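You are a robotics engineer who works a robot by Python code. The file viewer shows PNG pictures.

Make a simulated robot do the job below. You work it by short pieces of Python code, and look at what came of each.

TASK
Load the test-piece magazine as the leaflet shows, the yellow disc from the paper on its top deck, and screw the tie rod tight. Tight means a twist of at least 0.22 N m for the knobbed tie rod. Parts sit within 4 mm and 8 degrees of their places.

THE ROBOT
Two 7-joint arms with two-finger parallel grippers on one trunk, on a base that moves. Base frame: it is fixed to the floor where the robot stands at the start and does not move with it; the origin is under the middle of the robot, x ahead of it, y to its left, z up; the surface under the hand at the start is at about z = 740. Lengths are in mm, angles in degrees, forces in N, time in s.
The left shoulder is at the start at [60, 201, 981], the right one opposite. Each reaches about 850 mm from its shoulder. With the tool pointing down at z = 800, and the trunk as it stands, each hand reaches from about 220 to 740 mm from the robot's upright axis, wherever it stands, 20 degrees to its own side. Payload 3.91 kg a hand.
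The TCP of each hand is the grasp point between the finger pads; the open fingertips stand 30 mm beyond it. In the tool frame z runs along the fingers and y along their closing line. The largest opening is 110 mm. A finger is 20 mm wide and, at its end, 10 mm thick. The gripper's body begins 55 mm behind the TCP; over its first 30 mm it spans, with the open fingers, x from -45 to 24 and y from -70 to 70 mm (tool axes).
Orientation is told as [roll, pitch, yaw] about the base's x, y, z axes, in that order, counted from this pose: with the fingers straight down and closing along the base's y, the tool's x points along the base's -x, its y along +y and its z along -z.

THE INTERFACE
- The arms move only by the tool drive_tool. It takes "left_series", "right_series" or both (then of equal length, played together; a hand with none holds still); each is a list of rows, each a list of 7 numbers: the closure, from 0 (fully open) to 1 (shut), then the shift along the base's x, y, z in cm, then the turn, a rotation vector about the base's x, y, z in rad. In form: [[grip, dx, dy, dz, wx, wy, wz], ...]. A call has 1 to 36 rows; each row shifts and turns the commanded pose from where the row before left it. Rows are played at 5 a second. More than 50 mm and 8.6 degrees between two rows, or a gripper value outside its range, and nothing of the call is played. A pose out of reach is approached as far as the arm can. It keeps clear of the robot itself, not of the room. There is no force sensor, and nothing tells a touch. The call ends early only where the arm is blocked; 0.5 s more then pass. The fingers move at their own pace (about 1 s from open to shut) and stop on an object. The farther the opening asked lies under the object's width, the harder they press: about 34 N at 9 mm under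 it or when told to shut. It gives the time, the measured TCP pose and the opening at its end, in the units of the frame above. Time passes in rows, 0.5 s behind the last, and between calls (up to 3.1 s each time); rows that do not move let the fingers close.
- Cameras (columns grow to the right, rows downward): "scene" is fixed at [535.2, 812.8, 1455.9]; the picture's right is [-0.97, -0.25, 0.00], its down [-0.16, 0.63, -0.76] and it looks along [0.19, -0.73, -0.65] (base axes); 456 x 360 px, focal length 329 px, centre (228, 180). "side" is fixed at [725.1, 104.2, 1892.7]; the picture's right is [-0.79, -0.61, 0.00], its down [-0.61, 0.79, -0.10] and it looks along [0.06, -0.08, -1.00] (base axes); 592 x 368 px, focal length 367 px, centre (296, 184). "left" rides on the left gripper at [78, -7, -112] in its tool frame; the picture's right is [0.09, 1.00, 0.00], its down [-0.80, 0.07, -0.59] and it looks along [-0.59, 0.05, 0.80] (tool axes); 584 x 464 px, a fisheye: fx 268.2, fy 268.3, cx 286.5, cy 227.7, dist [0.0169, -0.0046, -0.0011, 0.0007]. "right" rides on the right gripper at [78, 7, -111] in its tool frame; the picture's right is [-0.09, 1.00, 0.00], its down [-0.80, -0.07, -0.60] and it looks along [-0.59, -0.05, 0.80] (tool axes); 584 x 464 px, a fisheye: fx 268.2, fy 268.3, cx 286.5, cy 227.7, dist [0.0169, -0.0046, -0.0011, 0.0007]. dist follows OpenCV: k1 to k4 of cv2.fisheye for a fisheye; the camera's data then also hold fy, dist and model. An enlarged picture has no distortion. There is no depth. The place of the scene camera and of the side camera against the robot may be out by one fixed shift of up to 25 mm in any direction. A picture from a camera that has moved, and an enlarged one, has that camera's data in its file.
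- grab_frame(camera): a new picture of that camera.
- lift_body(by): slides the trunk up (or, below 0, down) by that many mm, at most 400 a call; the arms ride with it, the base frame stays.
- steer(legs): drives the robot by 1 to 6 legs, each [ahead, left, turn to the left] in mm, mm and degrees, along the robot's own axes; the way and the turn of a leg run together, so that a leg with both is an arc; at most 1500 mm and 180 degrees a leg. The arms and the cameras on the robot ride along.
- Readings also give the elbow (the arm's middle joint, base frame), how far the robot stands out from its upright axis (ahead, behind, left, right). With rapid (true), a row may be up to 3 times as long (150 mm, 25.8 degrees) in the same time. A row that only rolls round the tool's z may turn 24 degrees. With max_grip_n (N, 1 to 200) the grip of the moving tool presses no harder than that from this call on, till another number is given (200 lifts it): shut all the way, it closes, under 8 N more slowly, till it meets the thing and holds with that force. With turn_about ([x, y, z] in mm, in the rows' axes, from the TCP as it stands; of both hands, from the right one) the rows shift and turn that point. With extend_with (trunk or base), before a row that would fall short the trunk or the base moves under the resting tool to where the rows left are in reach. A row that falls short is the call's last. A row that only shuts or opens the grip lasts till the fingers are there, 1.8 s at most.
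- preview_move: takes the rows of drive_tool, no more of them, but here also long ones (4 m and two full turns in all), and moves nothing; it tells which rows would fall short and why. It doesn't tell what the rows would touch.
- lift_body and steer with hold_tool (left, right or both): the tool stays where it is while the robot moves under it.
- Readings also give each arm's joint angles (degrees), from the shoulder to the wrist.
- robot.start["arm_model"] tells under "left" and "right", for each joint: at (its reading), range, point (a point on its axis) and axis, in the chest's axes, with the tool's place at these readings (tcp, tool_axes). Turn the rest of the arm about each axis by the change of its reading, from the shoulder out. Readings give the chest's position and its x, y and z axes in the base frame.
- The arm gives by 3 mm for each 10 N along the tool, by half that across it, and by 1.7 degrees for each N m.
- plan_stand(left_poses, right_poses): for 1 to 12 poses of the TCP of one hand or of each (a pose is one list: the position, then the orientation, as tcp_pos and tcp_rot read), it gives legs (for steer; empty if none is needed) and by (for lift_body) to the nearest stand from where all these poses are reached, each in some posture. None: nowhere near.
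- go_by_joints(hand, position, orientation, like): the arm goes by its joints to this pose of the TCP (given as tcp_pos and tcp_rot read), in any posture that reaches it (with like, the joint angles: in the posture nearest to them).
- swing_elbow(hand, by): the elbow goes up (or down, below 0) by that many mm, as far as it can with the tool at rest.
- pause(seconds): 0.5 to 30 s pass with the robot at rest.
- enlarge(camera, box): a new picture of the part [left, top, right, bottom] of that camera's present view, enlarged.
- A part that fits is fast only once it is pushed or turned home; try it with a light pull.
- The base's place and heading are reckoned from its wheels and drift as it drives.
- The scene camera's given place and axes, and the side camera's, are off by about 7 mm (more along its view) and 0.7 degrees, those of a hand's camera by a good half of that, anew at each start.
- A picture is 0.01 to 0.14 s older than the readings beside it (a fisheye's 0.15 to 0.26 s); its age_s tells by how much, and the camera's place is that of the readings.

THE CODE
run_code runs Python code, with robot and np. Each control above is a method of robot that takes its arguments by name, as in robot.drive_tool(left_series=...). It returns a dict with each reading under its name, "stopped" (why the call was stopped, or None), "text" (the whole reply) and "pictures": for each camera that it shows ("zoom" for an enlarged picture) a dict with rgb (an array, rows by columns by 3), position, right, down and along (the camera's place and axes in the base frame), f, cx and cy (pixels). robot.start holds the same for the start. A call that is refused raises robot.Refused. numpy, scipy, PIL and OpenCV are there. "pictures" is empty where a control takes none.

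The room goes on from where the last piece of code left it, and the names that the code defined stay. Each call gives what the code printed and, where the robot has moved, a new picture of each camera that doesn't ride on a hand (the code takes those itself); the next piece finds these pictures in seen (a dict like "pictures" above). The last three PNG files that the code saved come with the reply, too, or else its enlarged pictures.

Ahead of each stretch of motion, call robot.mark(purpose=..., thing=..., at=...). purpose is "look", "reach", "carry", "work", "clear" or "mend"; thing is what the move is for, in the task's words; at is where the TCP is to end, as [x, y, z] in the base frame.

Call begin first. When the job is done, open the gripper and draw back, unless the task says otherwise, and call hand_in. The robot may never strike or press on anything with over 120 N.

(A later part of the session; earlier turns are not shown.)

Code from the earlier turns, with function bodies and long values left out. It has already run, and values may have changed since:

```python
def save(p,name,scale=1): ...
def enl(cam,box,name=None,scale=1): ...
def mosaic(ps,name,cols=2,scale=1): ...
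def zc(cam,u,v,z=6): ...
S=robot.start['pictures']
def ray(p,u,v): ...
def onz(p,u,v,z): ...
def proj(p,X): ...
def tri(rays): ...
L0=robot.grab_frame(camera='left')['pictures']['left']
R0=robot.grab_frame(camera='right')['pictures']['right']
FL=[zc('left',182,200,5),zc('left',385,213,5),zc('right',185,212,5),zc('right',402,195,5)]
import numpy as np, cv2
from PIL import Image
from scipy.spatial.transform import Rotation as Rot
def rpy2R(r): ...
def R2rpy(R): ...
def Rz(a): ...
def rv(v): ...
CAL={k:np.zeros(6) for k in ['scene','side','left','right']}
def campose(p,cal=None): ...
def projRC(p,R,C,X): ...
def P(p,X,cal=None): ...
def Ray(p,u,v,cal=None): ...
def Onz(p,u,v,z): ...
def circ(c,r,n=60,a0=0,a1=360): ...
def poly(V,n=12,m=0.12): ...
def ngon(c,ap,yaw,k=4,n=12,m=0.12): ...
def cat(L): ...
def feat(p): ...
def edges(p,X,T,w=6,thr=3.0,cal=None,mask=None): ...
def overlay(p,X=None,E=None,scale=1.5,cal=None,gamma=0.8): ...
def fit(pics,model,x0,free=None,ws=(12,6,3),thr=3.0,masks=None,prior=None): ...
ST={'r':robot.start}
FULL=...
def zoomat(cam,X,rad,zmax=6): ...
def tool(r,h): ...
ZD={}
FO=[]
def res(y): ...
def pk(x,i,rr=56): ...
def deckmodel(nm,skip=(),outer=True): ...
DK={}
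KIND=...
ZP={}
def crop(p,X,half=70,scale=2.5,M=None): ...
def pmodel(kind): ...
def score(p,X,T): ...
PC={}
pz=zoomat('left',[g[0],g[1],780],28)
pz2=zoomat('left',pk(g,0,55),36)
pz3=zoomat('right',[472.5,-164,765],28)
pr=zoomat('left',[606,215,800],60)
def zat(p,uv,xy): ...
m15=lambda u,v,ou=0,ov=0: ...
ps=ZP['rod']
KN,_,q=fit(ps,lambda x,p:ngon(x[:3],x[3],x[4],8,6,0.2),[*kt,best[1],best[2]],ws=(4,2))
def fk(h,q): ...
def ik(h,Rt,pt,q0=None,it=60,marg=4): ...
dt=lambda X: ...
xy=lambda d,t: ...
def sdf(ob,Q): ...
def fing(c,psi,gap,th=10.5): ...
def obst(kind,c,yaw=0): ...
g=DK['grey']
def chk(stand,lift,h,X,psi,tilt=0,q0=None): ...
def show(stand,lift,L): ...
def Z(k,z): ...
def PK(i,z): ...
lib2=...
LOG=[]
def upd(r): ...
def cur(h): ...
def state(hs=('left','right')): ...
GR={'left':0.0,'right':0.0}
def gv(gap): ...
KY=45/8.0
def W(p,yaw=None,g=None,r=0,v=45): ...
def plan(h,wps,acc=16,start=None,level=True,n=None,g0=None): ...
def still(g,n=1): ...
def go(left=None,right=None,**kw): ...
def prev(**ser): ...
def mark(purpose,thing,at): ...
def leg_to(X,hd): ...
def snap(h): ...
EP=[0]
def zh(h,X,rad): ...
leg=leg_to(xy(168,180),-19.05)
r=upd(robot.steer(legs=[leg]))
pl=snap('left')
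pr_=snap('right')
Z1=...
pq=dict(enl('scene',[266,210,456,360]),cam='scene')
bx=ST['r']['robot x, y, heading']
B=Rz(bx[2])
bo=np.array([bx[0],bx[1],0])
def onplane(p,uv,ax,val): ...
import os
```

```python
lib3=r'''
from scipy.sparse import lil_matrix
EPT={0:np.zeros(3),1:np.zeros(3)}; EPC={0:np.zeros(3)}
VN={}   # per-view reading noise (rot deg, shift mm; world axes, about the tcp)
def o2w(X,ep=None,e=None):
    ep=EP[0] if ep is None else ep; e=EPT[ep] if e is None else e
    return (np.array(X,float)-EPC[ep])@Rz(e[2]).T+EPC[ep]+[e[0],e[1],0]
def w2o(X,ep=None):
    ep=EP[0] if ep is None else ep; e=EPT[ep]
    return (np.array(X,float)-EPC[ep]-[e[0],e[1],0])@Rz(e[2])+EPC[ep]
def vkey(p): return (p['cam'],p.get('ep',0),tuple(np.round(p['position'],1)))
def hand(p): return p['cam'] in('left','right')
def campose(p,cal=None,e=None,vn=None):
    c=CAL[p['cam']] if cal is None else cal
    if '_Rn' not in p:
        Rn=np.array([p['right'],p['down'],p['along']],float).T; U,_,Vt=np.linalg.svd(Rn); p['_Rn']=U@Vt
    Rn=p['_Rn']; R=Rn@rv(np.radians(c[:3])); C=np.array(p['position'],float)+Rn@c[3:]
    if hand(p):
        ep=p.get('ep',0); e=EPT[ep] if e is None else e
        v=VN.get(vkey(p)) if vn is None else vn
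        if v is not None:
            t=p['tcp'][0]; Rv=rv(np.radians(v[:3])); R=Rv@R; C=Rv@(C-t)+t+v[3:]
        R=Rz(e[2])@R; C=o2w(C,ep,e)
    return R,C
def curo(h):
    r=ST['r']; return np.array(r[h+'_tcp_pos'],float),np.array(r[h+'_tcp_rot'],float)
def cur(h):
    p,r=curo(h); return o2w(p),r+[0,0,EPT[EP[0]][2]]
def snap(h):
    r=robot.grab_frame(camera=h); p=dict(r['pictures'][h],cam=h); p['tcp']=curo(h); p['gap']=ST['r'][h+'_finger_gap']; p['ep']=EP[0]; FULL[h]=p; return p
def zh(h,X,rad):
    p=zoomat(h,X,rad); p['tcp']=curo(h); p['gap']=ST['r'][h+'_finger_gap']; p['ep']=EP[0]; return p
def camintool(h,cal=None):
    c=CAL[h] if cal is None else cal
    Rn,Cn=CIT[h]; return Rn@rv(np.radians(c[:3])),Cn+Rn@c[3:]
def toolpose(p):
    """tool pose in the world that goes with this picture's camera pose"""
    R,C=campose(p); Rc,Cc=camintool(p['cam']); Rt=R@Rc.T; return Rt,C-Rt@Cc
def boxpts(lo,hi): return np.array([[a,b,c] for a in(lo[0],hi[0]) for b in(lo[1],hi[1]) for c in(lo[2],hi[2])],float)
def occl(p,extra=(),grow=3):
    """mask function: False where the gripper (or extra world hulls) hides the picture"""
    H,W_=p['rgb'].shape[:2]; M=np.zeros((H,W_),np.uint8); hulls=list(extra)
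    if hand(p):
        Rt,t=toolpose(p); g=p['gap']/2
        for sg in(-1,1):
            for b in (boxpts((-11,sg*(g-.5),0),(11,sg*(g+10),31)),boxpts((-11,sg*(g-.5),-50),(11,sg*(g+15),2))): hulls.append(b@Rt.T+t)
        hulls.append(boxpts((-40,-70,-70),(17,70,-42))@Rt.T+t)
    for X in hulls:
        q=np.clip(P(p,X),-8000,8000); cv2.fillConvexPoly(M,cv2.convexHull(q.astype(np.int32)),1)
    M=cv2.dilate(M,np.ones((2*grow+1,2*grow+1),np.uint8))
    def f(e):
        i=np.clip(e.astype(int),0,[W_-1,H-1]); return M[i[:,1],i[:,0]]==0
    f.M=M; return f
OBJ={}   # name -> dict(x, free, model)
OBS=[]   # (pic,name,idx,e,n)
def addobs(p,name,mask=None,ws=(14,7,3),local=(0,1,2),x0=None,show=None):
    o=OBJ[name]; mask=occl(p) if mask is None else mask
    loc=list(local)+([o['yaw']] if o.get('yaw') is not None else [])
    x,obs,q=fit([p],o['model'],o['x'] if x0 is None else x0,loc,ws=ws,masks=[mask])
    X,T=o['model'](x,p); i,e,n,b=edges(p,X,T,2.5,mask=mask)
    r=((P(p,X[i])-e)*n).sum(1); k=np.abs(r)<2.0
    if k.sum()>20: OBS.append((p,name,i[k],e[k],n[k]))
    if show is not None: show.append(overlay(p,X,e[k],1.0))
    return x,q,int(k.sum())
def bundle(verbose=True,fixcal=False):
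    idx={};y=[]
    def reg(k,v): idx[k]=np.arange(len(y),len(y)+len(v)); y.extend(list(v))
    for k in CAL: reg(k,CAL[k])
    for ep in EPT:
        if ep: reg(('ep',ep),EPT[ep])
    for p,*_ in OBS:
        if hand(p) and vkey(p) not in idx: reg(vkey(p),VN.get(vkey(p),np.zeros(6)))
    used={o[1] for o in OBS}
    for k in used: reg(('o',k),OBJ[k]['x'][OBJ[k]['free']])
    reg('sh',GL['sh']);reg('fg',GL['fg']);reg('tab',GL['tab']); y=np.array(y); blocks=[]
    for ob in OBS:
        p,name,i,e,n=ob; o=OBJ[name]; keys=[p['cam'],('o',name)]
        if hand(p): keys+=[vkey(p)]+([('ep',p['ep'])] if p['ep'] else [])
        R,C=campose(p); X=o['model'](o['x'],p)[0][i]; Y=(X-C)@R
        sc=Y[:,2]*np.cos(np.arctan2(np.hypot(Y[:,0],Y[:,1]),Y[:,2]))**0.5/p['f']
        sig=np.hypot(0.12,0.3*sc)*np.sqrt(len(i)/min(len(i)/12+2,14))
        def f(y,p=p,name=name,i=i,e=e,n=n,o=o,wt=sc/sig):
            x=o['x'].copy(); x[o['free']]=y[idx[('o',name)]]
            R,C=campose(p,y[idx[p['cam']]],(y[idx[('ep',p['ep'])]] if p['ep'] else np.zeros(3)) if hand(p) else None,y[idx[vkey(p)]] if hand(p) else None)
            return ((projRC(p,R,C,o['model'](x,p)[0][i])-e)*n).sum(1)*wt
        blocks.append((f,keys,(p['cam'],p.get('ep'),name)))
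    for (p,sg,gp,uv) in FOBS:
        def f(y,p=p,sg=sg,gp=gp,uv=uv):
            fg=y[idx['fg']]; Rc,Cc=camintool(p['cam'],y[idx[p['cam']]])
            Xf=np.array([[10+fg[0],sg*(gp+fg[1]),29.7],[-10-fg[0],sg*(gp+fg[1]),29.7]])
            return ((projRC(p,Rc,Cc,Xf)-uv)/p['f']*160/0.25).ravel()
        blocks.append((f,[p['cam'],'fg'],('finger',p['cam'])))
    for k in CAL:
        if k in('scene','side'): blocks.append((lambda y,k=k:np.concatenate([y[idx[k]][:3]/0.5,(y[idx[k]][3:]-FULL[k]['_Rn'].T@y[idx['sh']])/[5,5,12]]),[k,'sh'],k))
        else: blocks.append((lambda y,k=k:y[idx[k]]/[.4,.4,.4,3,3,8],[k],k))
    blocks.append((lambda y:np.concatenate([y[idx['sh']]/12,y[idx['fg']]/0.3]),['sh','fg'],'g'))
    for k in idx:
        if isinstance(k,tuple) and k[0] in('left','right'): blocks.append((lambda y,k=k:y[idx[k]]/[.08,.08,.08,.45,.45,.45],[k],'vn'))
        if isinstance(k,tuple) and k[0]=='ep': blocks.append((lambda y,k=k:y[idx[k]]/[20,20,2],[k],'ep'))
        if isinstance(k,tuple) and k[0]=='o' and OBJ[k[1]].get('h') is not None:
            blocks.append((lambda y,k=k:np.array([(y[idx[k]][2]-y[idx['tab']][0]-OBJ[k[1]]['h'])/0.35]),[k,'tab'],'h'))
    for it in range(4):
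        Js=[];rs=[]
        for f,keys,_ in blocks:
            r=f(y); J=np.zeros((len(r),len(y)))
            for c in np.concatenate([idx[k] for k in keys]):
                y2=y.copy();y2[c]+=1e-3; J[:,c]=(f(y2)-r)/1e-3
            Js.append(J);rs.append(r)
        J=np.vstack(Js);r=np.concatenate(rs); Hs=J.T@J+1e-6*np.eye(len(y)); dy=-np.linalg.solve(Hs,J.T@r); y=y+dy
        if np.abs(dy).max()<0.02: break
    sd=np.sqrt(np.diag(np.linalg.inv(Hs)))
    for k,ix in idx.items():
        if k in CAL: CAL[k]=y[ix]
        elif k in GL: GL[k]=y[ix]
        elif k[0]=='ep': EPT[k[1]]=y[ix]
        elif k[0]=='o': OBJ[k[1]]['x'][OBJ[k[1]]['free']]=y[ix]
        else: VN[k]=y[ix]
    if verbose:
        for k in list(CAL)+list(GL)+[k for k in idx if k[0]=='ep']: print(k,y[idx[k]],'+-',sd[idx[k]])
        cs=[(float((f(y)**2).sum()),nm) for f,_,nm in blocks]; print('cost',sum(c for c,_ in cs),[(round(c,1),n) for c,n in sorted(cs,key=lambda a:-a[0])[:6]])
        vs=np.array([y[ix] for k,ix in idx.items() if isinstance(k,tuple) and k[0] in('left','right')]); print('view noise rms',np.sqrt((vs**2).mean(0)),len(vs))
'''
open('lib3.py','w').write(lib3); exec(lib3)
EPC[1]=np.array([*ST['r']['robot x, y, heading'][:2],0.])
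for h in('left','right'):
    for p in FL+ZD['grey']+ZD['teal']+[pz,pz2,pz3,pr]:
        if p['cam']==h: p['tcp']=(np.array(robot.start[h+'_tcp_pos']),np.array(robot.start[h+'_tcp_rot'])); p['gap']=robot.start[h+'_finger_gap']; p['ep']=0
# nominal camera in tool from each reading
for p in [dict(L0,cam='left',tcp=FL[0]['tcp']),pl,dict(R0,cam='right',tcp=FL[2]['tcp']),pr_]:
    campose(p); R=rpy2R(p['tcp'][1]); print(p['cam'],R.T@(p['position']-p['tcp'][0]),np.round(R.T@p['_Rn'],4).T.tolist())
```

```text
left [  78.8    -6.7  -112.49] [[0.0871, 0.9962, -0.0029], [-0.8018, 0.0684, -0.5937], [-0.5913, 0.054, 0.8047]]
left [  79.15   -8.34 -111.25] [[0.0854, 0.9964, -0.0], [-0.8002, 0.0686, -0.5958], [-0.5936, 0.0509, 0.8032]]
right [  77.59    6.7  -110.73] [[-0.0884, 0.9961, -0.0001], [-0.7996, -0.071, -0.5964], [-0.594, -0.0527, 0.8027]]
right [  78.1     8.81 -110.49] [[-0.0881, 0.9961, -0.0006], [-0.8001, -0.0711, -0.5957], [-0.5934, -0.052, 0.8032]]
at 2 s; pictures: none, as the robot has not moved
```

```python
np.set_printoptions(precision=4)
for a,b in ((L0,pl),(R0,pr_)):
    print(a['position'],b['position'],[a[k][2] for k in('right','down','along')],[b[k][2] for k in('right','down','along')])
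    Ra=np.array([a['right'],a['down'],a['along']]).T; Rb=np.array([b['right'],b['down'],b['along']]).T
    print(np.degrees(Rot.from_matrix(Rb@Ra.T).as_rotvec()))
print(np.linalg.norm(L0['position']-R0['position']),np.linalg.norm(pl['position']-pr_['position']))
print(np.linalg.norm(np.array(LOG[0]['left_tcp_pos'])-LOG[0]['right_tcp_pos']),np.linalg.norm(np.array(robot.start['left_tcp_pos'])-robot.start['right_tcp_pos']))
r=robot.grab_frame(camera='left'); print(r['text'], r.keys())
np.set_printoptions(precision=2)
```

```text
[ 341.6  144.7 1138.1] [ 592.   144.5 1137.9] [np.float64(0.0012), np.float64(0.5936), np.float64(-0.8048)] [np.float64(-0.0016), np.float64(0.5943), np.float64(-0.8043)]
[ -0.1613  -0.0354 -18.7989]
[ 322.8 -188.  1113.3] [ 468.1 -161.2 1112.6] [np.float64(-0.0003), np.float64(0.5936), np.float64(-0.8048)] [np.float64(0.0002), np.float64(0.5915), np.float64(-0.8063)]
[  0.0591   0.1418 -18.6853]
334.1523155688136 330.8228982401309
347.75166426632666 347.2835440961751
taken dict_keys(['stopped', 'text', 'taken', 'pictures'])
at 2 s; pictures: none, as the robot has not moved
```

```python
def orth(M): U,_,Vt=np.linalg.svd(M); return U@Vt
CIT={'left':(orth(np.array([[0.0872,0.9962,-0.0005],[-0.8005,0.0697,-0.5953],[-0.593,0.0522,0.8035]]).T),np.array([78.2,-7.1,-111.6])),
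     'right':(orth(np.array([[-0.0875,0.9962,0.0],[-0.8003,-0.0702,-0.5955],[-0.5932,-0.0522,0.8034]]).T),np.array([78.0,7.1,-111.3]))}
def fuse(p):
    if p.get('fused'): return p
    Rn,Cn=CIT[p['cam']]; Rc=orth(np.array([p['right'],p['down'],p['along']],float).T)
    R1=Rc@Rn.T; R2=rpy2R(p['tcp'][1]); R=orth(R1+R2)
    t=(np.array(p['position'])-R@Cn+p['tcp'][0])/2
    p['_Rn']=R@Rn; p['position']=t+R@Cn; p['tcp']=(t,R2rpy(R)); p['fused']=True; return p
_snap,_zh=snap,zh
def snap(h): return fuse(_snap(h))
def zh(h,X,rad): return fuse(_zh(h,X,rad))
for p in FL+ZD['grey']+ZD['teal']+[pz,pz2,pz3,pr,pl,pr_]+sum(Z1.values(),[]):
    if hand(p): fuse(p)
src=open('lib3.py').read().replace('[.08,.08,.08,.45,.45,.45]','[.08,.08,.08,.7,.7,.7]')
exec(src[src.index('def bundle'):])
GL={'sh':np.array([-9.8,2.3,-12.]),'fg':np.zeros(2),'tab':np.array([737.7])}
FOBS=[(p,sg,g_,o) for p,R,t,sg,g_,o in FO]
def dmodel(nm,dims):
    m=deckmodel(nm); return lambda x,p:m(np.concatenate([x[:4],np.array(dims)*x[4]]),p)
DIM={'grey':[85.7,55,55,26.5,22.62],'teal':[86,55.1,55.3,26.1,22.5],'wood':[85.75,55,55,25.7,21.8]}
for nm in DK: OBJ[nm]=dict(x=np.array([*DK[nm][:4],1.0]),free=[0,1,2,3,4],model=dmodel(nm,DIM[nm]),yaw=3,h=None if nm=='grey' else 13.3)
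HT={'disc':16.0,'cup':21.4,'cube':20.0}
TRAY=['wcup','ocup','bdisc','bcube','gcube','gdisc']
for k,kind in KIND.items():
    x=PC[k].copy()
    if kind=='cube': x[3]=19.9
    OBJ[k]=dict(x=x,free=[0,1,2,3]+([4] if kind=='cube' else []),model=pmodel(kind),yaw=4 if kind=='cube' else None,h=HT[kind]+(3 if k in TRAY else 0))
OBS.clear()
for nm in DK:
    for p in ZD[nm]+Z1.get(nm,[]): x,q,n=addobs(p,nm,ws=(14,7,3) if p.get('ep') else (4,2.5)); print(nm,p['cam'],p.get('ep'),x,n)
for k in ['purple','yellow','black','red','orange','gdisc','bdisc','white']:
    for p in ZP[k]+Z1.get(k,[]): x,q,n=addobs(p,k,ws=(14,7,3) if p.get('ep') else (3,2),local=(0,1)); print(k,p['cam'],x,n)
import time; t0=time.time(); bundle(); print(time.time()-t0)
for k in OBJ: print(k,OBJ[k]['x'])
```

```text
grey side None [552.77  52.49 767.36  80.94   1.  ] 321
grey scene None [552.66  50.45 763.83  80.88   1.  ] 270
grey left 0 [553.61  51.6  765.25  80.82   1.  ] 197
grey right 0 [551.45  51.64 766.92  80.68   1.  ] 133
grey left 1 [553.75  49.17 765.01  80.95   1.  ] 302
grey right 1 [551.72  52.98 764.13  81.     1.  ] 238
teal side None [ 472.62 -163.57  751.47   83.18    1.  ] 282
teal scene None [ 472.2  -167.04  748.36   83.45    1.  ] 310
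teal left 0 [ 472.7  -163.94  751.09   83.49    1.  ] 260
teal right 0 [ 471.57 -163.58  751.28   83.33    1.  ] 254
teal left 1 [ 473.54 -166.51  751.26   83.22    1.  ] 308
teal right 1 [ 471.12 -163.65  751.24   83.16    1.  ] 252
wood side None [920.7  252.97 756.53  -0.43   1.  ] 307
wood scene None [921.11 252.08 749.81  -0.46   1.  ] 331
purple side [ 440.3  -307.55  757.72   19.9    75.11] 43
purple scene [ 440.22 -307.69  757.72   19.9    74.94] 49
purple right [ 438.83 -308.35  757.72   19.9    75.03] 33
yellow side [ 620.25 -268.88  753.7    24.31    0.  ] 53
yellow scene [ 620.13 -268.91  753.7    24.31    0.  ] 52
yellow right [ 619.59 -269.04  753.7    24.31    0.  ] 31
black side [ 707.38 -466.23  753.27   24.07    0.  ] 55
black scene [ 707.02 -466.34  753.27   24.07    0.  ] 53
red side [ 806.13 -273.48  757.67   19.9    47.47] 51
red scene [ 805.75 -273.54  757.67   19.9    47.98] 53
orange side [851.97  60.82 753.67  24.64   0.  ] 52
orange scene [851.3   60.57 753.67  24.64   0.  ] 55
orange left [851.75  57.54 753.67  24.64   0.  ] 32
gdisc side [ 990.66 -182.91  756.81   24.46    0.  ] 48
gdisc scene [ 989.61 -183.44  756.81   24.46    0.  ] 57
bdisc side [1029.23 -365.56  756.69   24.54    0.  ] 57
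bdisc scene [1028.09 -365.79  756.69   24.54    0.  ] 54
white side [857.81 480.53 760.62  19.9   51.84] 40
white scene [857.56 480.42 760.62  19.9   50.97] 29
Traceback (most recent call last):
  File "code22", line 35, in <module>
    import time; t0=time.time(); bundle(); print(time.time()-t0)
                                 ~~~~~~^^
KeyError: '_Rn'
at 2 s; pictures: none, as the robot has not moved
```

```python
for k in('scene','side'): campose(FULL[k])
t0=time.time(); bundle(); print(time.time()-t0)
for k in OBJ: print(k,OBJ[k]['x'])
```

```text
scene [ 0.57  0.26  0.08  3.36 14.92  0.15] +- [0.03 0.07 0.06 1.74 1.08 1.94]
side [-0.22 -0.02  0.31  9.86  7.95 12.92] +- [0.08 0.06 0.09 1.61 1.86 1.85]
left [ 0.3  -0.15 -0.6   1.38  0.04  0.34] +- [0.08 0.09 0.07 0.29 0.28 0.9 ]
right [ 0.11 -0.11  0.52 -2.61 -0.1  12.16] +- [0.09 0.08 0.07 0.26 0.28 0.83]
sh [ -7.76   2.33 -12.06] +- [3.77 4.24 5.44]
fg [-0.39  0.16] +- [0.1  0.29]
tab [738.56] +- [1.22]
('ep', 1) [-0.75  0.77 -0.05] +- [0.92 0.9  0.08]
cost 620.8831605635403 [(58.8, ('left', 0, 'teal')), (55.9, ('scene', None, 'teal')), (52.3, ('side', None, 'teal')), (48.2, ('right', 1, 'grey')), (44.9, ('left', 1, 'teal')), (42.7, ('right', 1, 'teal'))]
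view noise rms [0.08 0.06 0.02 0.42 0.57 0.33] 4
0.750046968460083
grey [552.34  52.08 766.18  80.79   1.  ]
teal [ 471.8  -163.35  751.43   83.21    1.  ]
wood [920.71 251.76 751.2   -0.58   1.  ]
purple [ 439.4  -306.95  758.73   19.91   74.92]
yellow [ 619.21 -268.53  754.68   24.3     0.  ]
gcup [ 669.51 -376.71  758.84   23.5     0.  ]
black [ 705.59 -465.33  754.51   24.07    0.  ]
red [ 804.47 -273.32  758.66   19.88   47.48]
pink [ 749.38 -135.59  759.07   23.07    0.  ]
bcup [832.53 -65.4  759.6   23.95   0.  ]
orange [850.86  59.73 754.27  24.52   0.  ]
white [858.46 478.31 758.88  20.24  51.41]
wcup [1059.43 -205.87  762.09   23.74    0.  ]
ocup [1038.49 -288.3   762.09   23.67    0.  ]
bdisc [1026.34 -365.28  757.89   24.43    0.  ]
bcube [ 949.44 -318.25  761.41   19.9    -2.52]
gcube [ 971.1  -254.01  759.96   19.9    70.06]
gdisc [ 988.33 -183.32  757.93   24.33    0.  ]
at 2 s; pictures: none, as the robot has not moved
```

```python
lib4=r'''
CMD={}
def setcmd(h,p=None):
    p=snap(h) if p is None else p
    R,t=toolpose(p); CMD[h]=(t.copy(),R2rpy(R)[2]); return p
def rows(h,wps,**kw):
    rs=plan(h,wps,start=(CMD[h][0],[0,0,CMD[h][1]]),level=False,**kw)
    B=Rz(-EPT[EP[0]][2])
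    for r in rs: r[1:4]=(B@np.array(r[1:4])).tolist()
    return rs
def adv(h,rs):
    a=np.array(rs); CMD[h]=(CMD[h][0]+Rz(EPT[EP[0]][2])@a[:,1:4].sum(0)*10,CMD[h][1]+np.degrees(a[:,6].sum()))
def run(left=None,right=None,quiet=False,**kw):
    r=go(left=left,right=right,**kw)
    for h,rs in(('left',left),('right',right)):
        if rs:
            adv(h,rs); p,o=cur(h)
            if not quiet: print(h,'rows',len(rs),'cmd',CMD[h][0],round(CMD[h][1],2),'err',p-CMD[h][0],'rot',o,'gap',r[h+'_finger_gap'],'t',r['time'])
    return r
def up(p,dz): return np.array(p,float)+[0,0,dz]
def at(p,z): return np.array([p[0],p[1],z],float)
WID={'disc':49,'cup':49,'cube':40}
TIP={'disc':8.5,'cup':10.0,'cube':10.0}   # fingertip height over the piece's foot
def hoverpose(k): return up(OBJ[k]['x'][:3],30+18)
def show(ims,name='a.png',cols=2): mosaic(ims,name,cols)
'''
open('lib4.py','w').write(lib4); exec(lib4)
setcmd('left',pl); setcmd('right',pr_); print(CMD)
k='orange'; H=hoverpose(k)
rs=rows('left',[W(up(H,60),0,gv(66),r=60),W(H)])
print(np.array(rs)); print(prev(left_series=rs))
mark('reach','orange disc',H)
r=run(left=rs)
p0=snap('left'); p=zh('left',OBJ[k]['x'][:3],62)
show([overlay(p0,None,None,1.3),overlay(p,OBJ[k]['model'](OBJ[k]['x'],p)[0],None,1.3)])
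```

```text
{'left': (array([ 667.51,  127.42, 1026.85]), np.float64(-18.840043721649636)), 'right': (array([ 538.42, -193.68, 1001.33]), np.float64(-18.78062499258986))}
[[ 0.01  0.54 -0.2  -0.48  0.    0.    0.01]
 [ 0.05  1.61 -0.59 -1.44  0.    0.    0.03]
 [ 0.11  2.68 -0.99 -2.4   0.    0.    0.05]
 [ 0.17  3.12 -1.15 -2.8   0.    0.    0.06]
 [ 0.24  3.12 -1.15 -2.8   0.    0.    0.06]
 [ 0.31  3.12 -1.15 -2.8   0.    0.    0.06]
 [ 0.37  2.63 -0.97 -3.3   0.    0.    0.05]
 [ 0.39  1.27 -0.47 -3.46  0.    0.    0.02]
 [ 0.4   0.25 -0.09 -2.22  0.    0.    0.  ]
 [ 0.4   0.01 -0.   -0.75  0.    0.    0.  ]]
Traceback (most recent call last):
  File "code24", line 32, in <module>
    print(np.array(rs)); print(prev(left_series=rs))
                               ~~~~^^^^^^^^^^^^^^^^
Refused: give rows for one hand, or as many for the one as for the other
at 2 s; pictures: none, as the robot has not moved
```

```python
print(prev(left=rs))
mark('reach','orange disc',H)
r=run(left=rs)
p0=snap('left'); p=zh('left',OBJ[k]['x'][:3],62)
show([overlay(p0,None,None,1.3),overlay(p,OBJ[k]['model'](OBJ[k]['x'],p)[0],None,1.3)])
print(r['text'])
```

```text
every row is in reach
left rows 10 cmd [850.86  59.73 802.27] -0.0 err [-0.47 -0.29 -0.27] rot [ 0.    0.2  -0.15] gap 66.7 t 5.2
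time: 5.2
left_tcp_pos: [851.2, 59.2, 802.0]
left_tcp_rot: [0.0, 0.2, -0.1]
left_finger_gap: 66.7
left_joint angles: [-10.3, 59.5, -7.9, 62.7, -15.0, 60.9, 32.5]
left_elbow: [617.7, 208.0, 1162.6]
right_tcp_pos: [538.3, -194.6, 1001.9]
right_tcp_rot: [0.0, 0.2, -18.7]
right_finger_gap: 110.2
right_joint angles: [-9.1, 10.5, 5.5, 102.5, -21.3, 73.4, 21.8]
right_elbow: [239.3, -206.8, 1294.9]
left joints allow a turn about the tool's z of: [220.0, -170.0]
trunk travel left (down, up): [-425.0, 165.0]
robot x, y, heading: [223.5, 121.3, -18.9]
stands out: [662.0, 287.0, 287.0, 376.0]
chest position: [224.0, 118.9, 978.7]
chest axes: [[0.9467, -0.3223, -0.0022], [0.3223, 0.9467, 0.0003], [0.002, -0.0009, 1.0]]
at 5 s; pictures: scene, side, a.png
```

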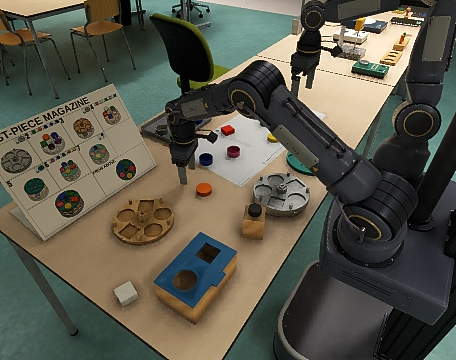

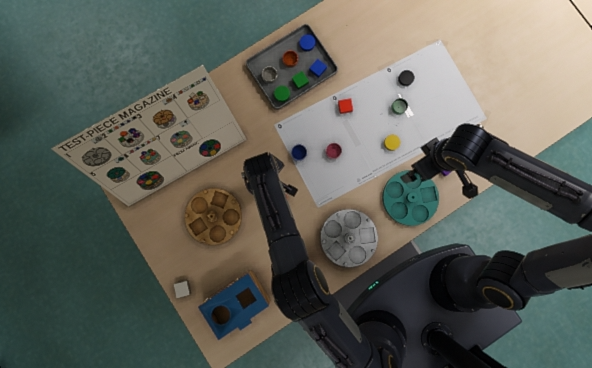

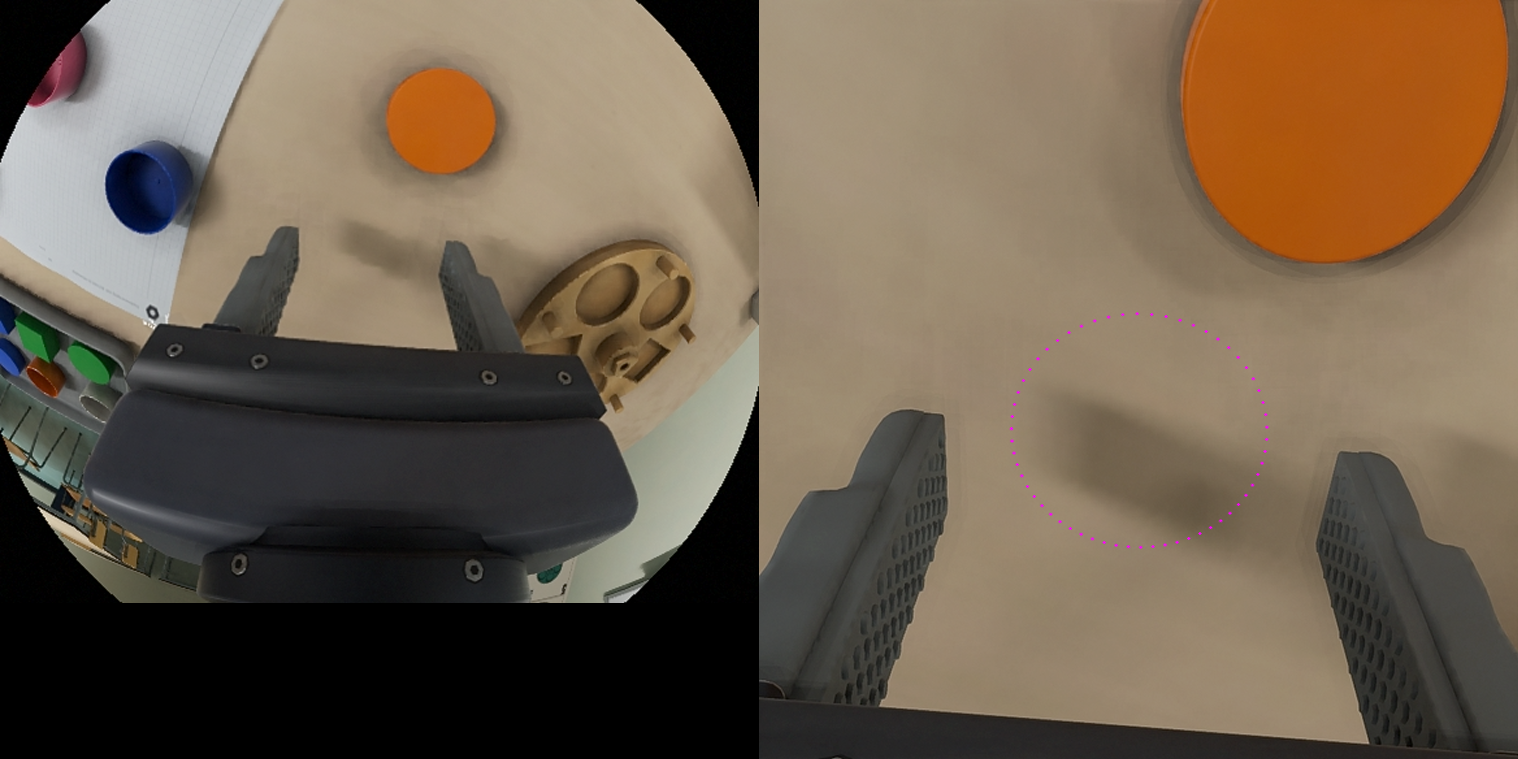

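```python
def diffpic(cam,ref):
    a=np.asarray(seen[cam]['rgb']).astype(float); b=np.asarray(ref['rgb']).astype(float)
    return np.clip(np.abs(a-b)*3,0,255).astype(np.uint8)
show([cv2.resize(diffpic(c,S[c]),None,fx=1.5,fy=1.5) for c in('scene','side')],'b.png')
c=Onz(p0,441/1.3,121/1.3,754.3); print(c,c-OBJ['orange']['x'][:3])
OBJ['orange1']=dict(OBJ['orange'],x=np.array([*c,24.5,0]))
pa_=zh('left',c,40); ims=[]
print(addobs(pa_,'orange1',show=ims))
pa2=zoomat('scene',c,40); print(addobs(pa2,'orange1',local=(0,1),ws=(6,3),show=ims))
pb_=zh('left',OBJ['bcup']['x'][:3],42); ims.append(overlay(pb_,OBJ['bcup']['model'](OBJ['bcup']['x'],0)[0],None,1))
pc_=zh('left',OBJ['wood']['x'][:3]-[40,0,0],70); ims.append(overlay(pc_,OBJ['wood']['model'](OBJ['wood']['x'],0)[0],None,1))
show(ims)
pf=zh('left',up(CMD['left'][0],-30),45); save(pf,'c.png',2)
```

```text
[789.55  84.99 754.3 ] [-61.31  25.27   0.03]
(array([789.97,  85.58, 755.73,  24.5 ,   0.  ]), {'n': 50, 'med': 0.2849833603748767, 'inl': 1.0}, 45)
(array([791.72,  85.13, 754.3 ,  24.5 ,   0.  ]), {'n': 55, 'med': 0.44199819999586665, 'inl': 0.9818181818181818}, 53)
at 5 s; pictures: b.png, a.png, c.png
```

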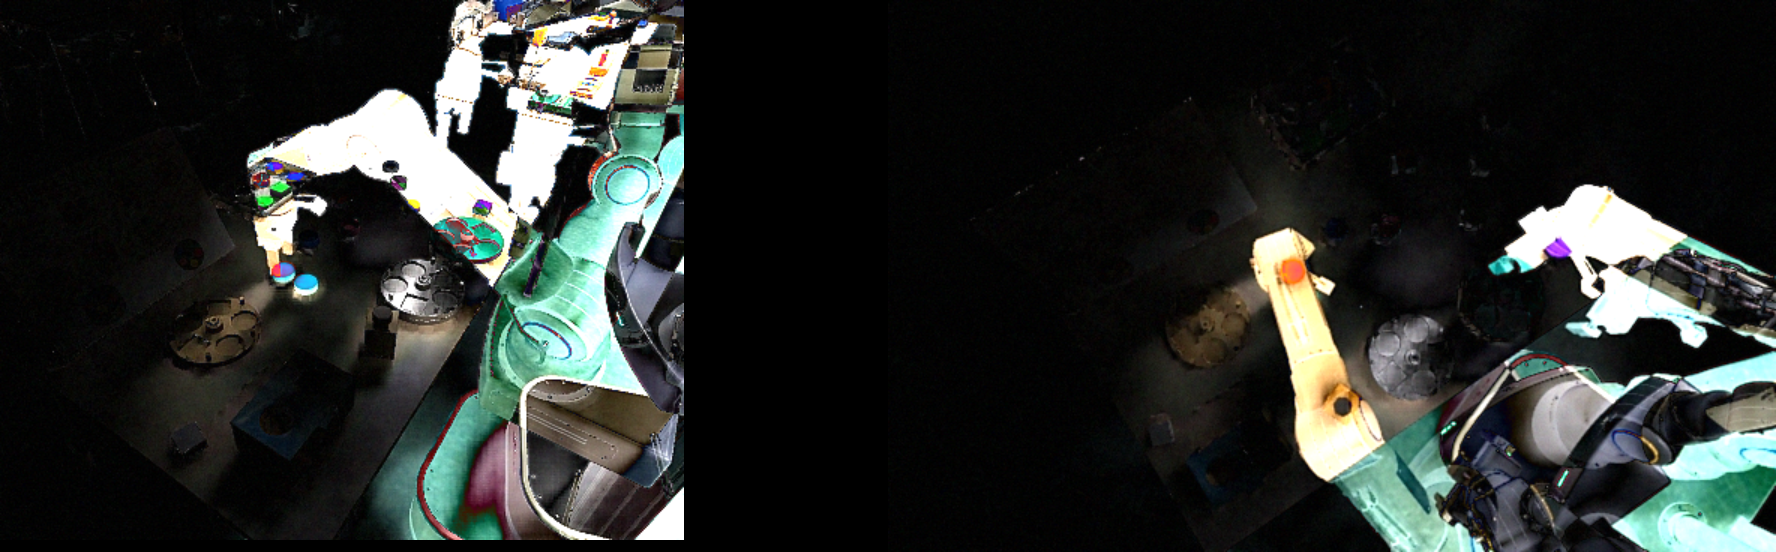

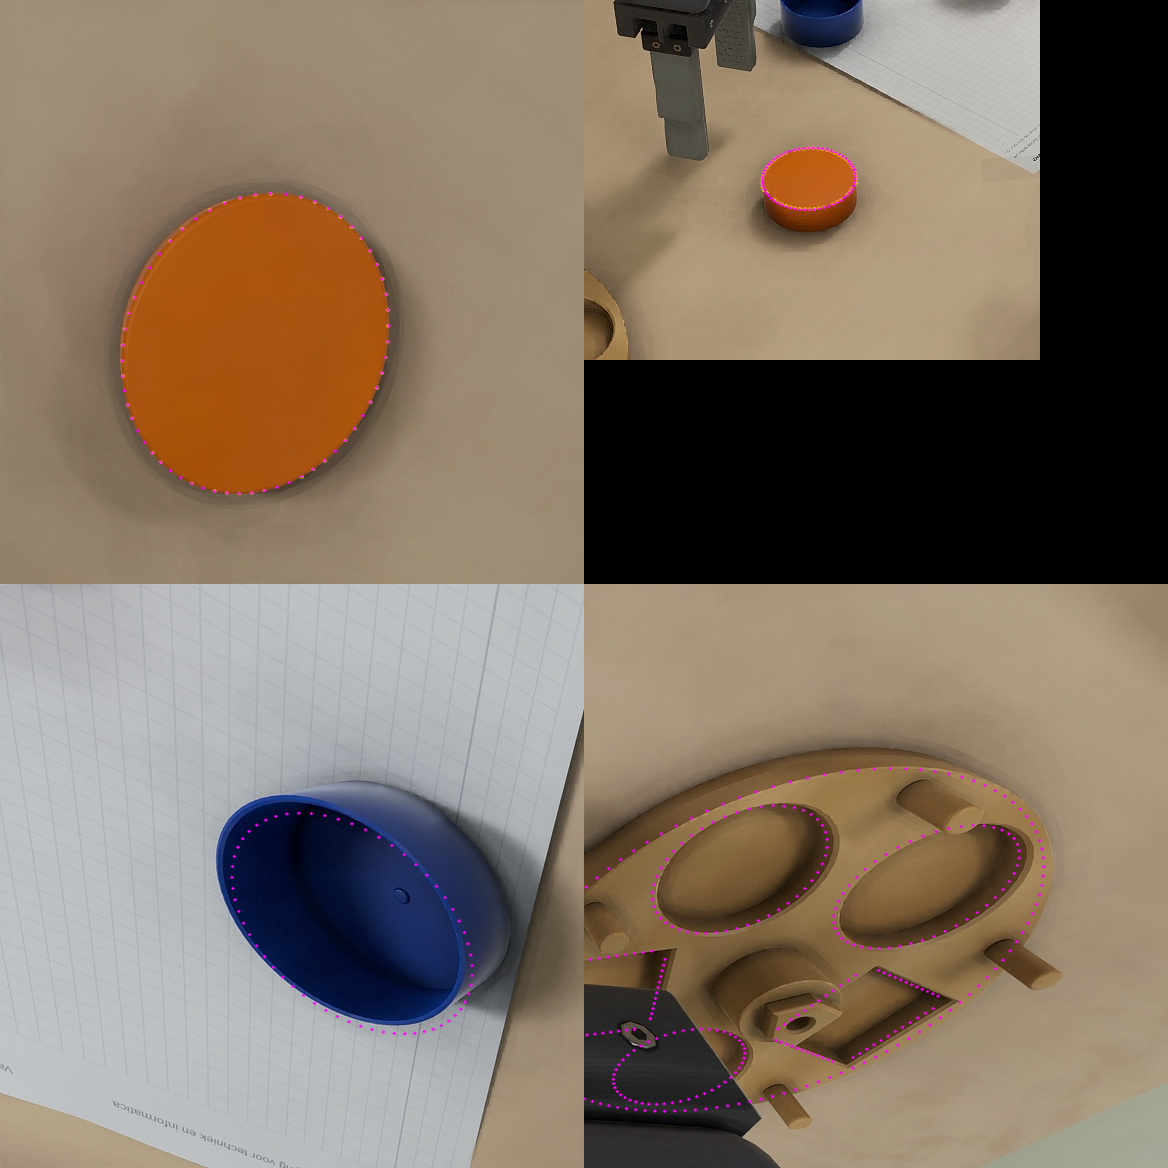

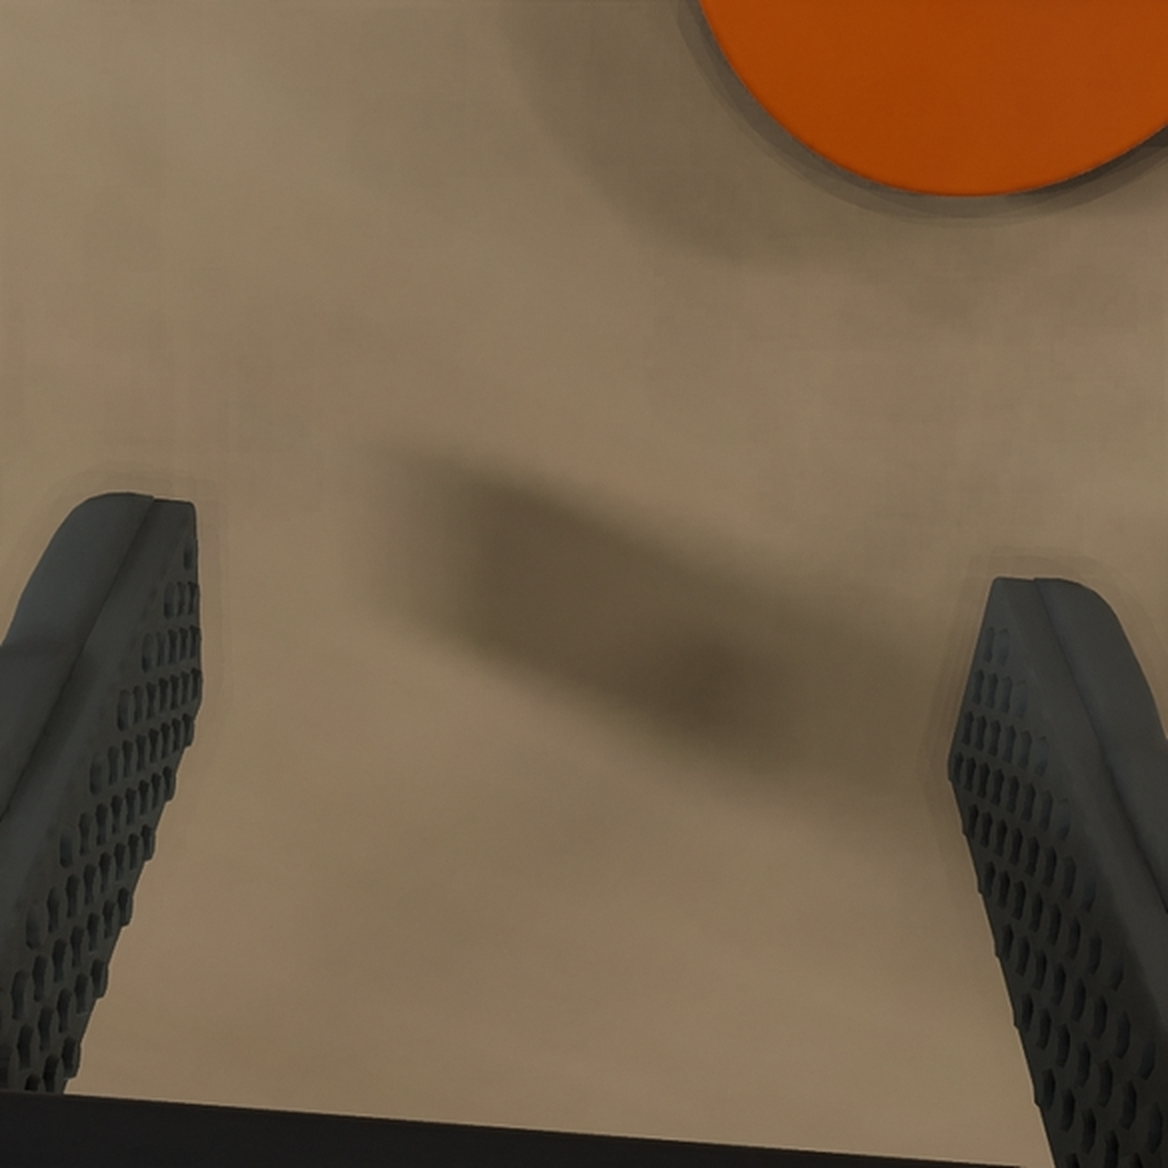

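```python
lib5=r'''
_edges0=edges
def edges(p,X,T,w=6,thr=3.0,cal=None,mask=None):
    v=np.where(np.isfinite(T[:,0]))[0]
    i,e,n,b=_edges0(p,X[v],T[v],w,thr,cal,mask); return v[i],e,n,b
def solid(kind,bottom=True):
    Hh=HT[kind]
    def m(x,p):
        C=np.array(p['position']); d=C-x[:3]; dh=np.hypot(d[0],d[1]); az=np.degrees(np.arctan2(d[1],d[0]))
        if kind=='cube':
            Xt,Tt=ngon(x[:3],x[3],x[4],4,16,0.1); Xb,Tb=ngon(x[:3]-[0,0,Hh-0.3],x[3],x[4],4,16,0.1); Tb=Tb.copy()
            nrm=np.stack([Tb[:,1],-Tb[:,0],0*Tb[:,0]],-1); f=((C-Xb)*nrm).sum(1)
            Tt=Tt.copy(); Tt[(f>-3)&(f<18)]=np.nan
            Tb[(f<3)|(not bottom)]=np.nan
            return np.vstack([Xt,Xb]),np.vstack([Tt,Tb])
        ha=np.degrees(np.arccos(min(x[3]/max(dh,1e-6),1)))
        a=np.linspace(0,360,90,endpoint=False); da=np.abs((a-az+180)%360-180)
        Xt,Tt=circ(x[:3],x[3],90); Xb,Tb=circ(x[:3]-[0,0,Hh-0.3],x[3],90)
        f=dh*np.cos(np.radians(da))-x[3]
        Tt[(f>-3)&((f<18)|(kind=='cup'))]=np.nan
        Tb[(f<3)|(not bottom)]=np.nan
        return np.vstack([Xt,Xb]),np.vstack([Tt,Tb])
    return m
def vis(m,x,p):
    X,T=m(x,p); return X[np.isfinite(T[:,0])]
'''
open('lib5.py','w').write(lib5); exec(lib5)
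OBS[:]=[o for o in OBS if o[1] not in KIND and o[1]!='orange1']
for k,kind in {**KIND,'orange1':'disc'}.items():
    OBJ[k]['model']=solid(kind); OBJ[k]['x'][3]=20 if kind=='cube' else 24.5
for k in KIND:
    for p in ZP[k]+Z1.get(k,[]):
        x,q,n=addobs(p,k,ws=(8,4,2.5),local=(0,1))
ims=[]
for p,k in((pa_,'orange1'),(pa2,'orange1'),(pb_,'bcup'),(pc_,'wood')): print(k,addobs(p,k,ws=(20,10,4,2.5),local=(0,1),show=ims))
FOBS+=[(pf,-1,66.7/2,np.array([(194,504),(202,690)])/2),(pf,1,66.7/2,np.array([(996,578),(948,775)])/2)]
bundle()
for k in OBJ: print(k,OBJ[k]['x'])
show(ims)
Rc,Cc=camintool('left')
for p,sg,gp,uv in FOBS:
    Rc,Cc=camintool(p['cam']); fg=GL['fg']
    print(p['cam'],(projRC(p,Rc,Cc,np.array([[10+fg[0],sg*(gp+fg[1]),29.7],[-10-fg[0],sg*(gp+fg[1]),29.7]]))-uv).ravel()/p['f']*160)
```

```text
orange1 (array([790.19,  86.18, 754.3 ,  24.5 ,   0.  ]), {'n': 60, 'med': 0.46071916891993164, 'inl': 0.8333333333333334}, 46)
orange1 (array([791.71,  85.25, 754.3 ,  24.5 ,   0.  ]), {'n': 118, 'med': 0.328379926414864, 'inl': 0.9915254237288136}, 119)
bcup (array([829.95, -66.78, 759.6 ,  24.5 ,   0.  ]), {'n': 77, 'med': 0.14359128688280712, 'inl': 0.987012987012987}, 78)
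wood (array([920.06, 253.37, 751.2 ,  -0.7 ,   1.  ]), {'n': 155, 'med': 0.45499715457379725, 'inl': 0.9419354838709677}, 150)
scene [ 0.56  0.21  0.    6.53 13.24  2.91] +- [0.02 0.07 0.06 1.51 0.86 1.4 ]
side [-0.19  0.08  0.22  9.81 10.06 16.28] +- [0.06 0.05 0.08 1.33 1.45 1.36]
left [ 0.32 -0.09 -0.7   1.19  0.22 -0.32] +- [0.06 0.07 0.06 0.22 0.23 0.79]
right [ 0.09 -0.07  0.47 -2.69 -0.02 11.32] +- [0.09 0.08 0.07 0.26 0.27 0.68]
sh [ -9.61   2.25 -11.64] +- [3.67 4.19 5.42]
fg [-0.39  0.47] +- [0.09 0.22]
tab [741.15] +- [0.91]
('ep', 1) [-1.57  0.72 -0.04] +- [0.83 0.86 0.07]
cost 1122.5879412534857 [(58.5, ('left', 0, 'teal')), (56.8, ('scene', None, 'teal')), (53.0, ('side', None, 'teal')), (47.5, ('right', 1, 'grey')), (45.6, ('left', 1, 'teal')), (42.7, ('right', 1, 'teal'))]
view noise rms [0.07 0.06 0.04 0.63 0.75 0.31] 5
grey [550.87  51.88 768.71  80.88   0.99]
teal [ 471.   -162.67  754.05   83.29    0.99]
wood [917.11 251.05 753.56  -0.47   0.99]
purple [ 438.98 -305.57  761.15   19.89   74.97]
yellow [ 617.77 -267.11  757.19   24.29    0.  ]
gcup [ 666.86 -373.19  762.56   23.98    0.  ]
black [ 704.1  -462.7   757.01   24.15    0.  ]
red [ 802.42 -271.54  761.1    19.85   47.65]
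pink [ 746.14 -133.14  763.12   24.02    0.  ]
bcup [828.51 -65.01 762.31  24.06   0.  ]
orange [847.92  59.88 756.69  24.32   0.  ]
white [854.22 476.25 761.6   19.83  51.79]
wcup [1052.5  -203.91  765.24   24.14    0.  ]
ocup [1031.65 -285.5   765.96   23.97    0.  ]
bdisc [1023.13 -362.63  760.33   24.35    0.  ]
bcube [ 944.73 -315.78  764.63   19.88   -2.75]
gcube [ 965.37 -251.1   764.36   19.85   70.16]
gdisc [ 984.93 -181.58  760.52   24.24    0.  ]
orange1 [788.94  85.37 756.95  24.23   0.  ]
left [ 0.05  0.19 -0.03 -0.2 ]
left [ 0.14 -0.07  0.04 -0.03]
right [-0.1  -0.08 -0.03 -0.07]
right [ 0.01 -0.1  -0.08  0.13]
left [0.13 0.01 0.03 1.04]
left [-0.13 -0.05 -0.06 -0.75]
at 5 s; pictures: a.png
```

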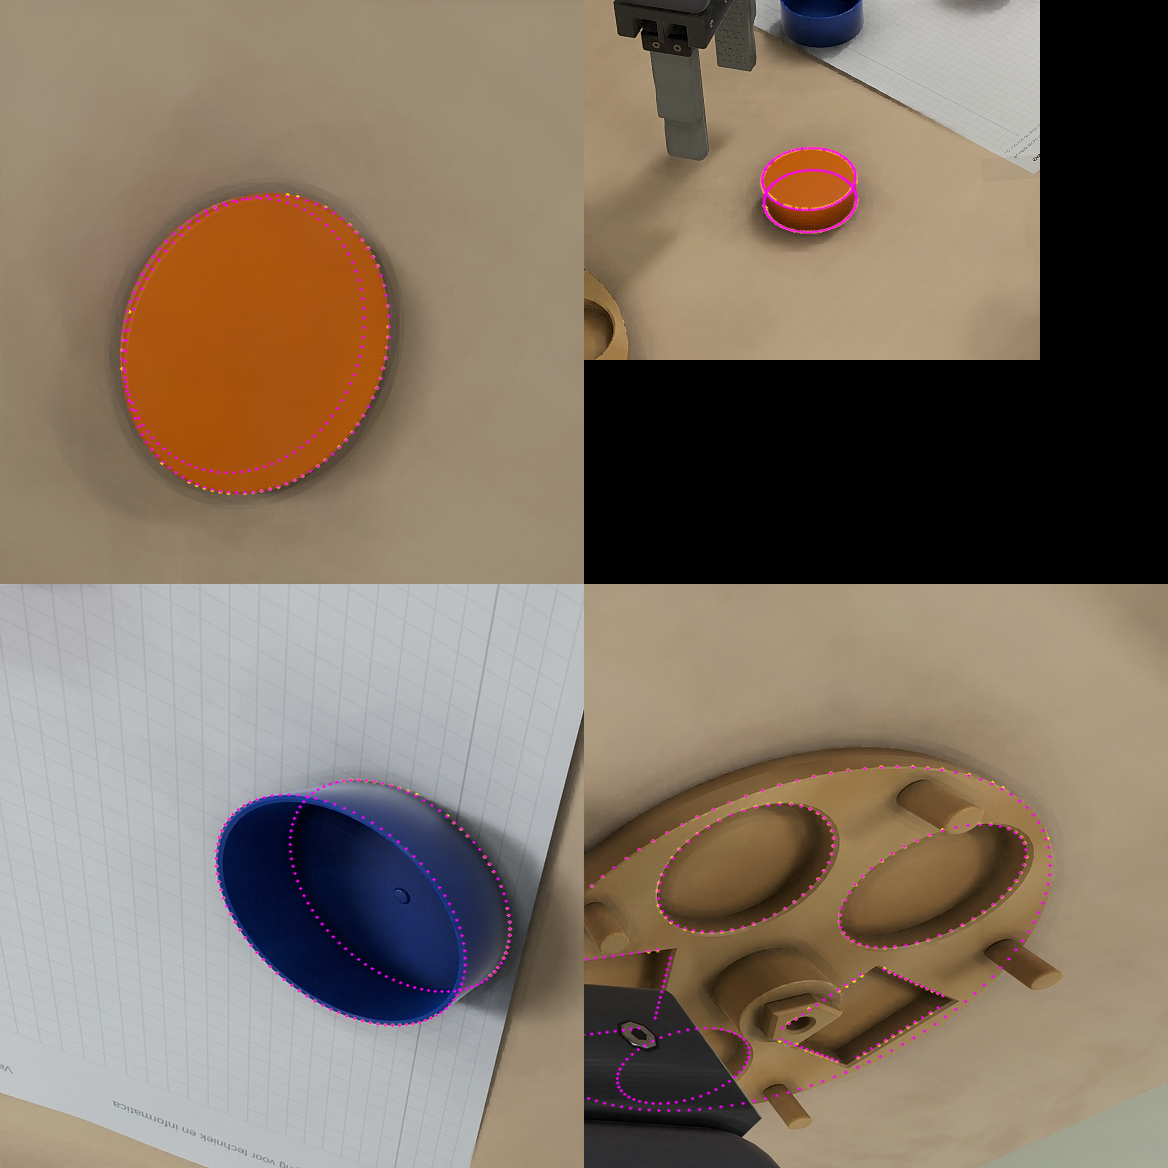

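```python
for j in (-2,-1):
    p,sg,gp,uv=FOBS[j]; Rc,Cc=camintool(p['cam']); fg=GL['fg']
    uv[1]=projRC(p,Rc,Cc,np.array([[-10-fg[0],sg*(gp+fg[1]),29.7]]))[0]
bundle()
setcmd('left',pa_); x=OBJ['orange1']['x']; print(x,CMD['left'])
Gp=at(x,x[2]-16+8.3+30)
rs=rows('left',[W(at(x,CMD['left'][0][2]-3),0,r=(25,10),v=30),W(Gp,v=12)])+still(1)
mark('reach','orange disc',Gp)
r=run(left=rs,max_grip_n=20)
p=zh('left',x[:3],45); ims=[]
ims.append(overlay(p,vis(OBJ['orange1']['model'],x,p),None,1.3))
ps=zoomat('scene',x[:3],40); ims.append(overlay(ps,None,None,1.8))
show(ims)
```

```text
scene [ 0.56  0.25  0.04  5.81 13.15  3.2 ] +- [0.02 0.07 0.06 1.51 0.86 1.41]
side [-0.19  0.08  0.27  9.82  9.74 16.45] +- [0.06 0.05 0.08 1.33 1.46 1.36]
left [ 0.32 -0.12 -0.64  1.25  0.17 -0.16] +- [0.06 0.07 0.06 0.22 0.23 0.79]
right [ 0.1  -0.1   0.51 -2.62 -0.03 11.45] +- [0.09 0.08 0.07 0.26 0.27 0.68]
sh [ -9.18   2.08 -11.75] +- [3.67 4.19 5.42]
fg [-0.37  0.41] +- [0.09 0.22]
tab [740.99] +- [0.91]
('ep', 1) [-1.56  0.47 -0.03] +- [0.83 0.86 0.07]
cost 1090.120976910294 [(58.2, ('left', 0, 'teal')), (56.7, ('scene', None, 'teal')), (52.8, ('side', None, 'teal')), (47.5, ('right', 1, 'grey')), (45.4, ('left', 1, 'teal')), (42.5, ('right', 1, 'teal'))]
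view noise rms [0.07 0.06 0.04 0.53 0.76 0.3 ] 5
[789.08  85.07 756.8   24.23   0.  ] (array([849.7 ,  59.39, 801.76]), np.float64(-0.025158255384240092))
Traceback (most recent call last):
  File "code28", line 8, in <module>
    rs=rows('left',[W(at(x,CMD['left'][0][2]-3),0,r=(25,10),v=30),W(Gp,v=12)])+still(1)
       ~~~~^^^^^^^^^^^^^^^^^^^^^^^^^^^^^^^^^^^^^^^^^^^^^^^^^^^^^^^^^^^^^^^^^^^
TypeError: '>' not supported between instances of 'tuple' and 'int'
at 5 s; pictures: none, as the robot has not moved
```

```python
src2=open('lib2.py').read().replace("w['r']>0:","np.max(w['r'])>0:")
exec(src2[src2.index('def plan('):src2.index('def still(')])
rs=rows('left',[W(at(x,CMD['left'][0][2]-3),0,r=(25,10),v=30),W(Gp,v=12)])+still(1)
mark('reach','orange disc',Gp)
r=run(left=rs,max_grip_n=20)
p=zh('left',x[:3],45); ims=[]
ims.append(overlay(p,vis(OBJ['orange1']['model'],x,p),None,1.3))
ps=zoomat('scene',x[:3],40); ims.append(overlay(ps,None,None,1.8))
show(ims)
```

```text
left rows 6 cmd [789.08  85.07 779.1 ] 0.0 err [-0.55 -0.32  1.4 ] rot [ 0.    0.4  -0.13] gap 48.2 t 7.9
at 8 s; pictures: scene, side, a.png
```

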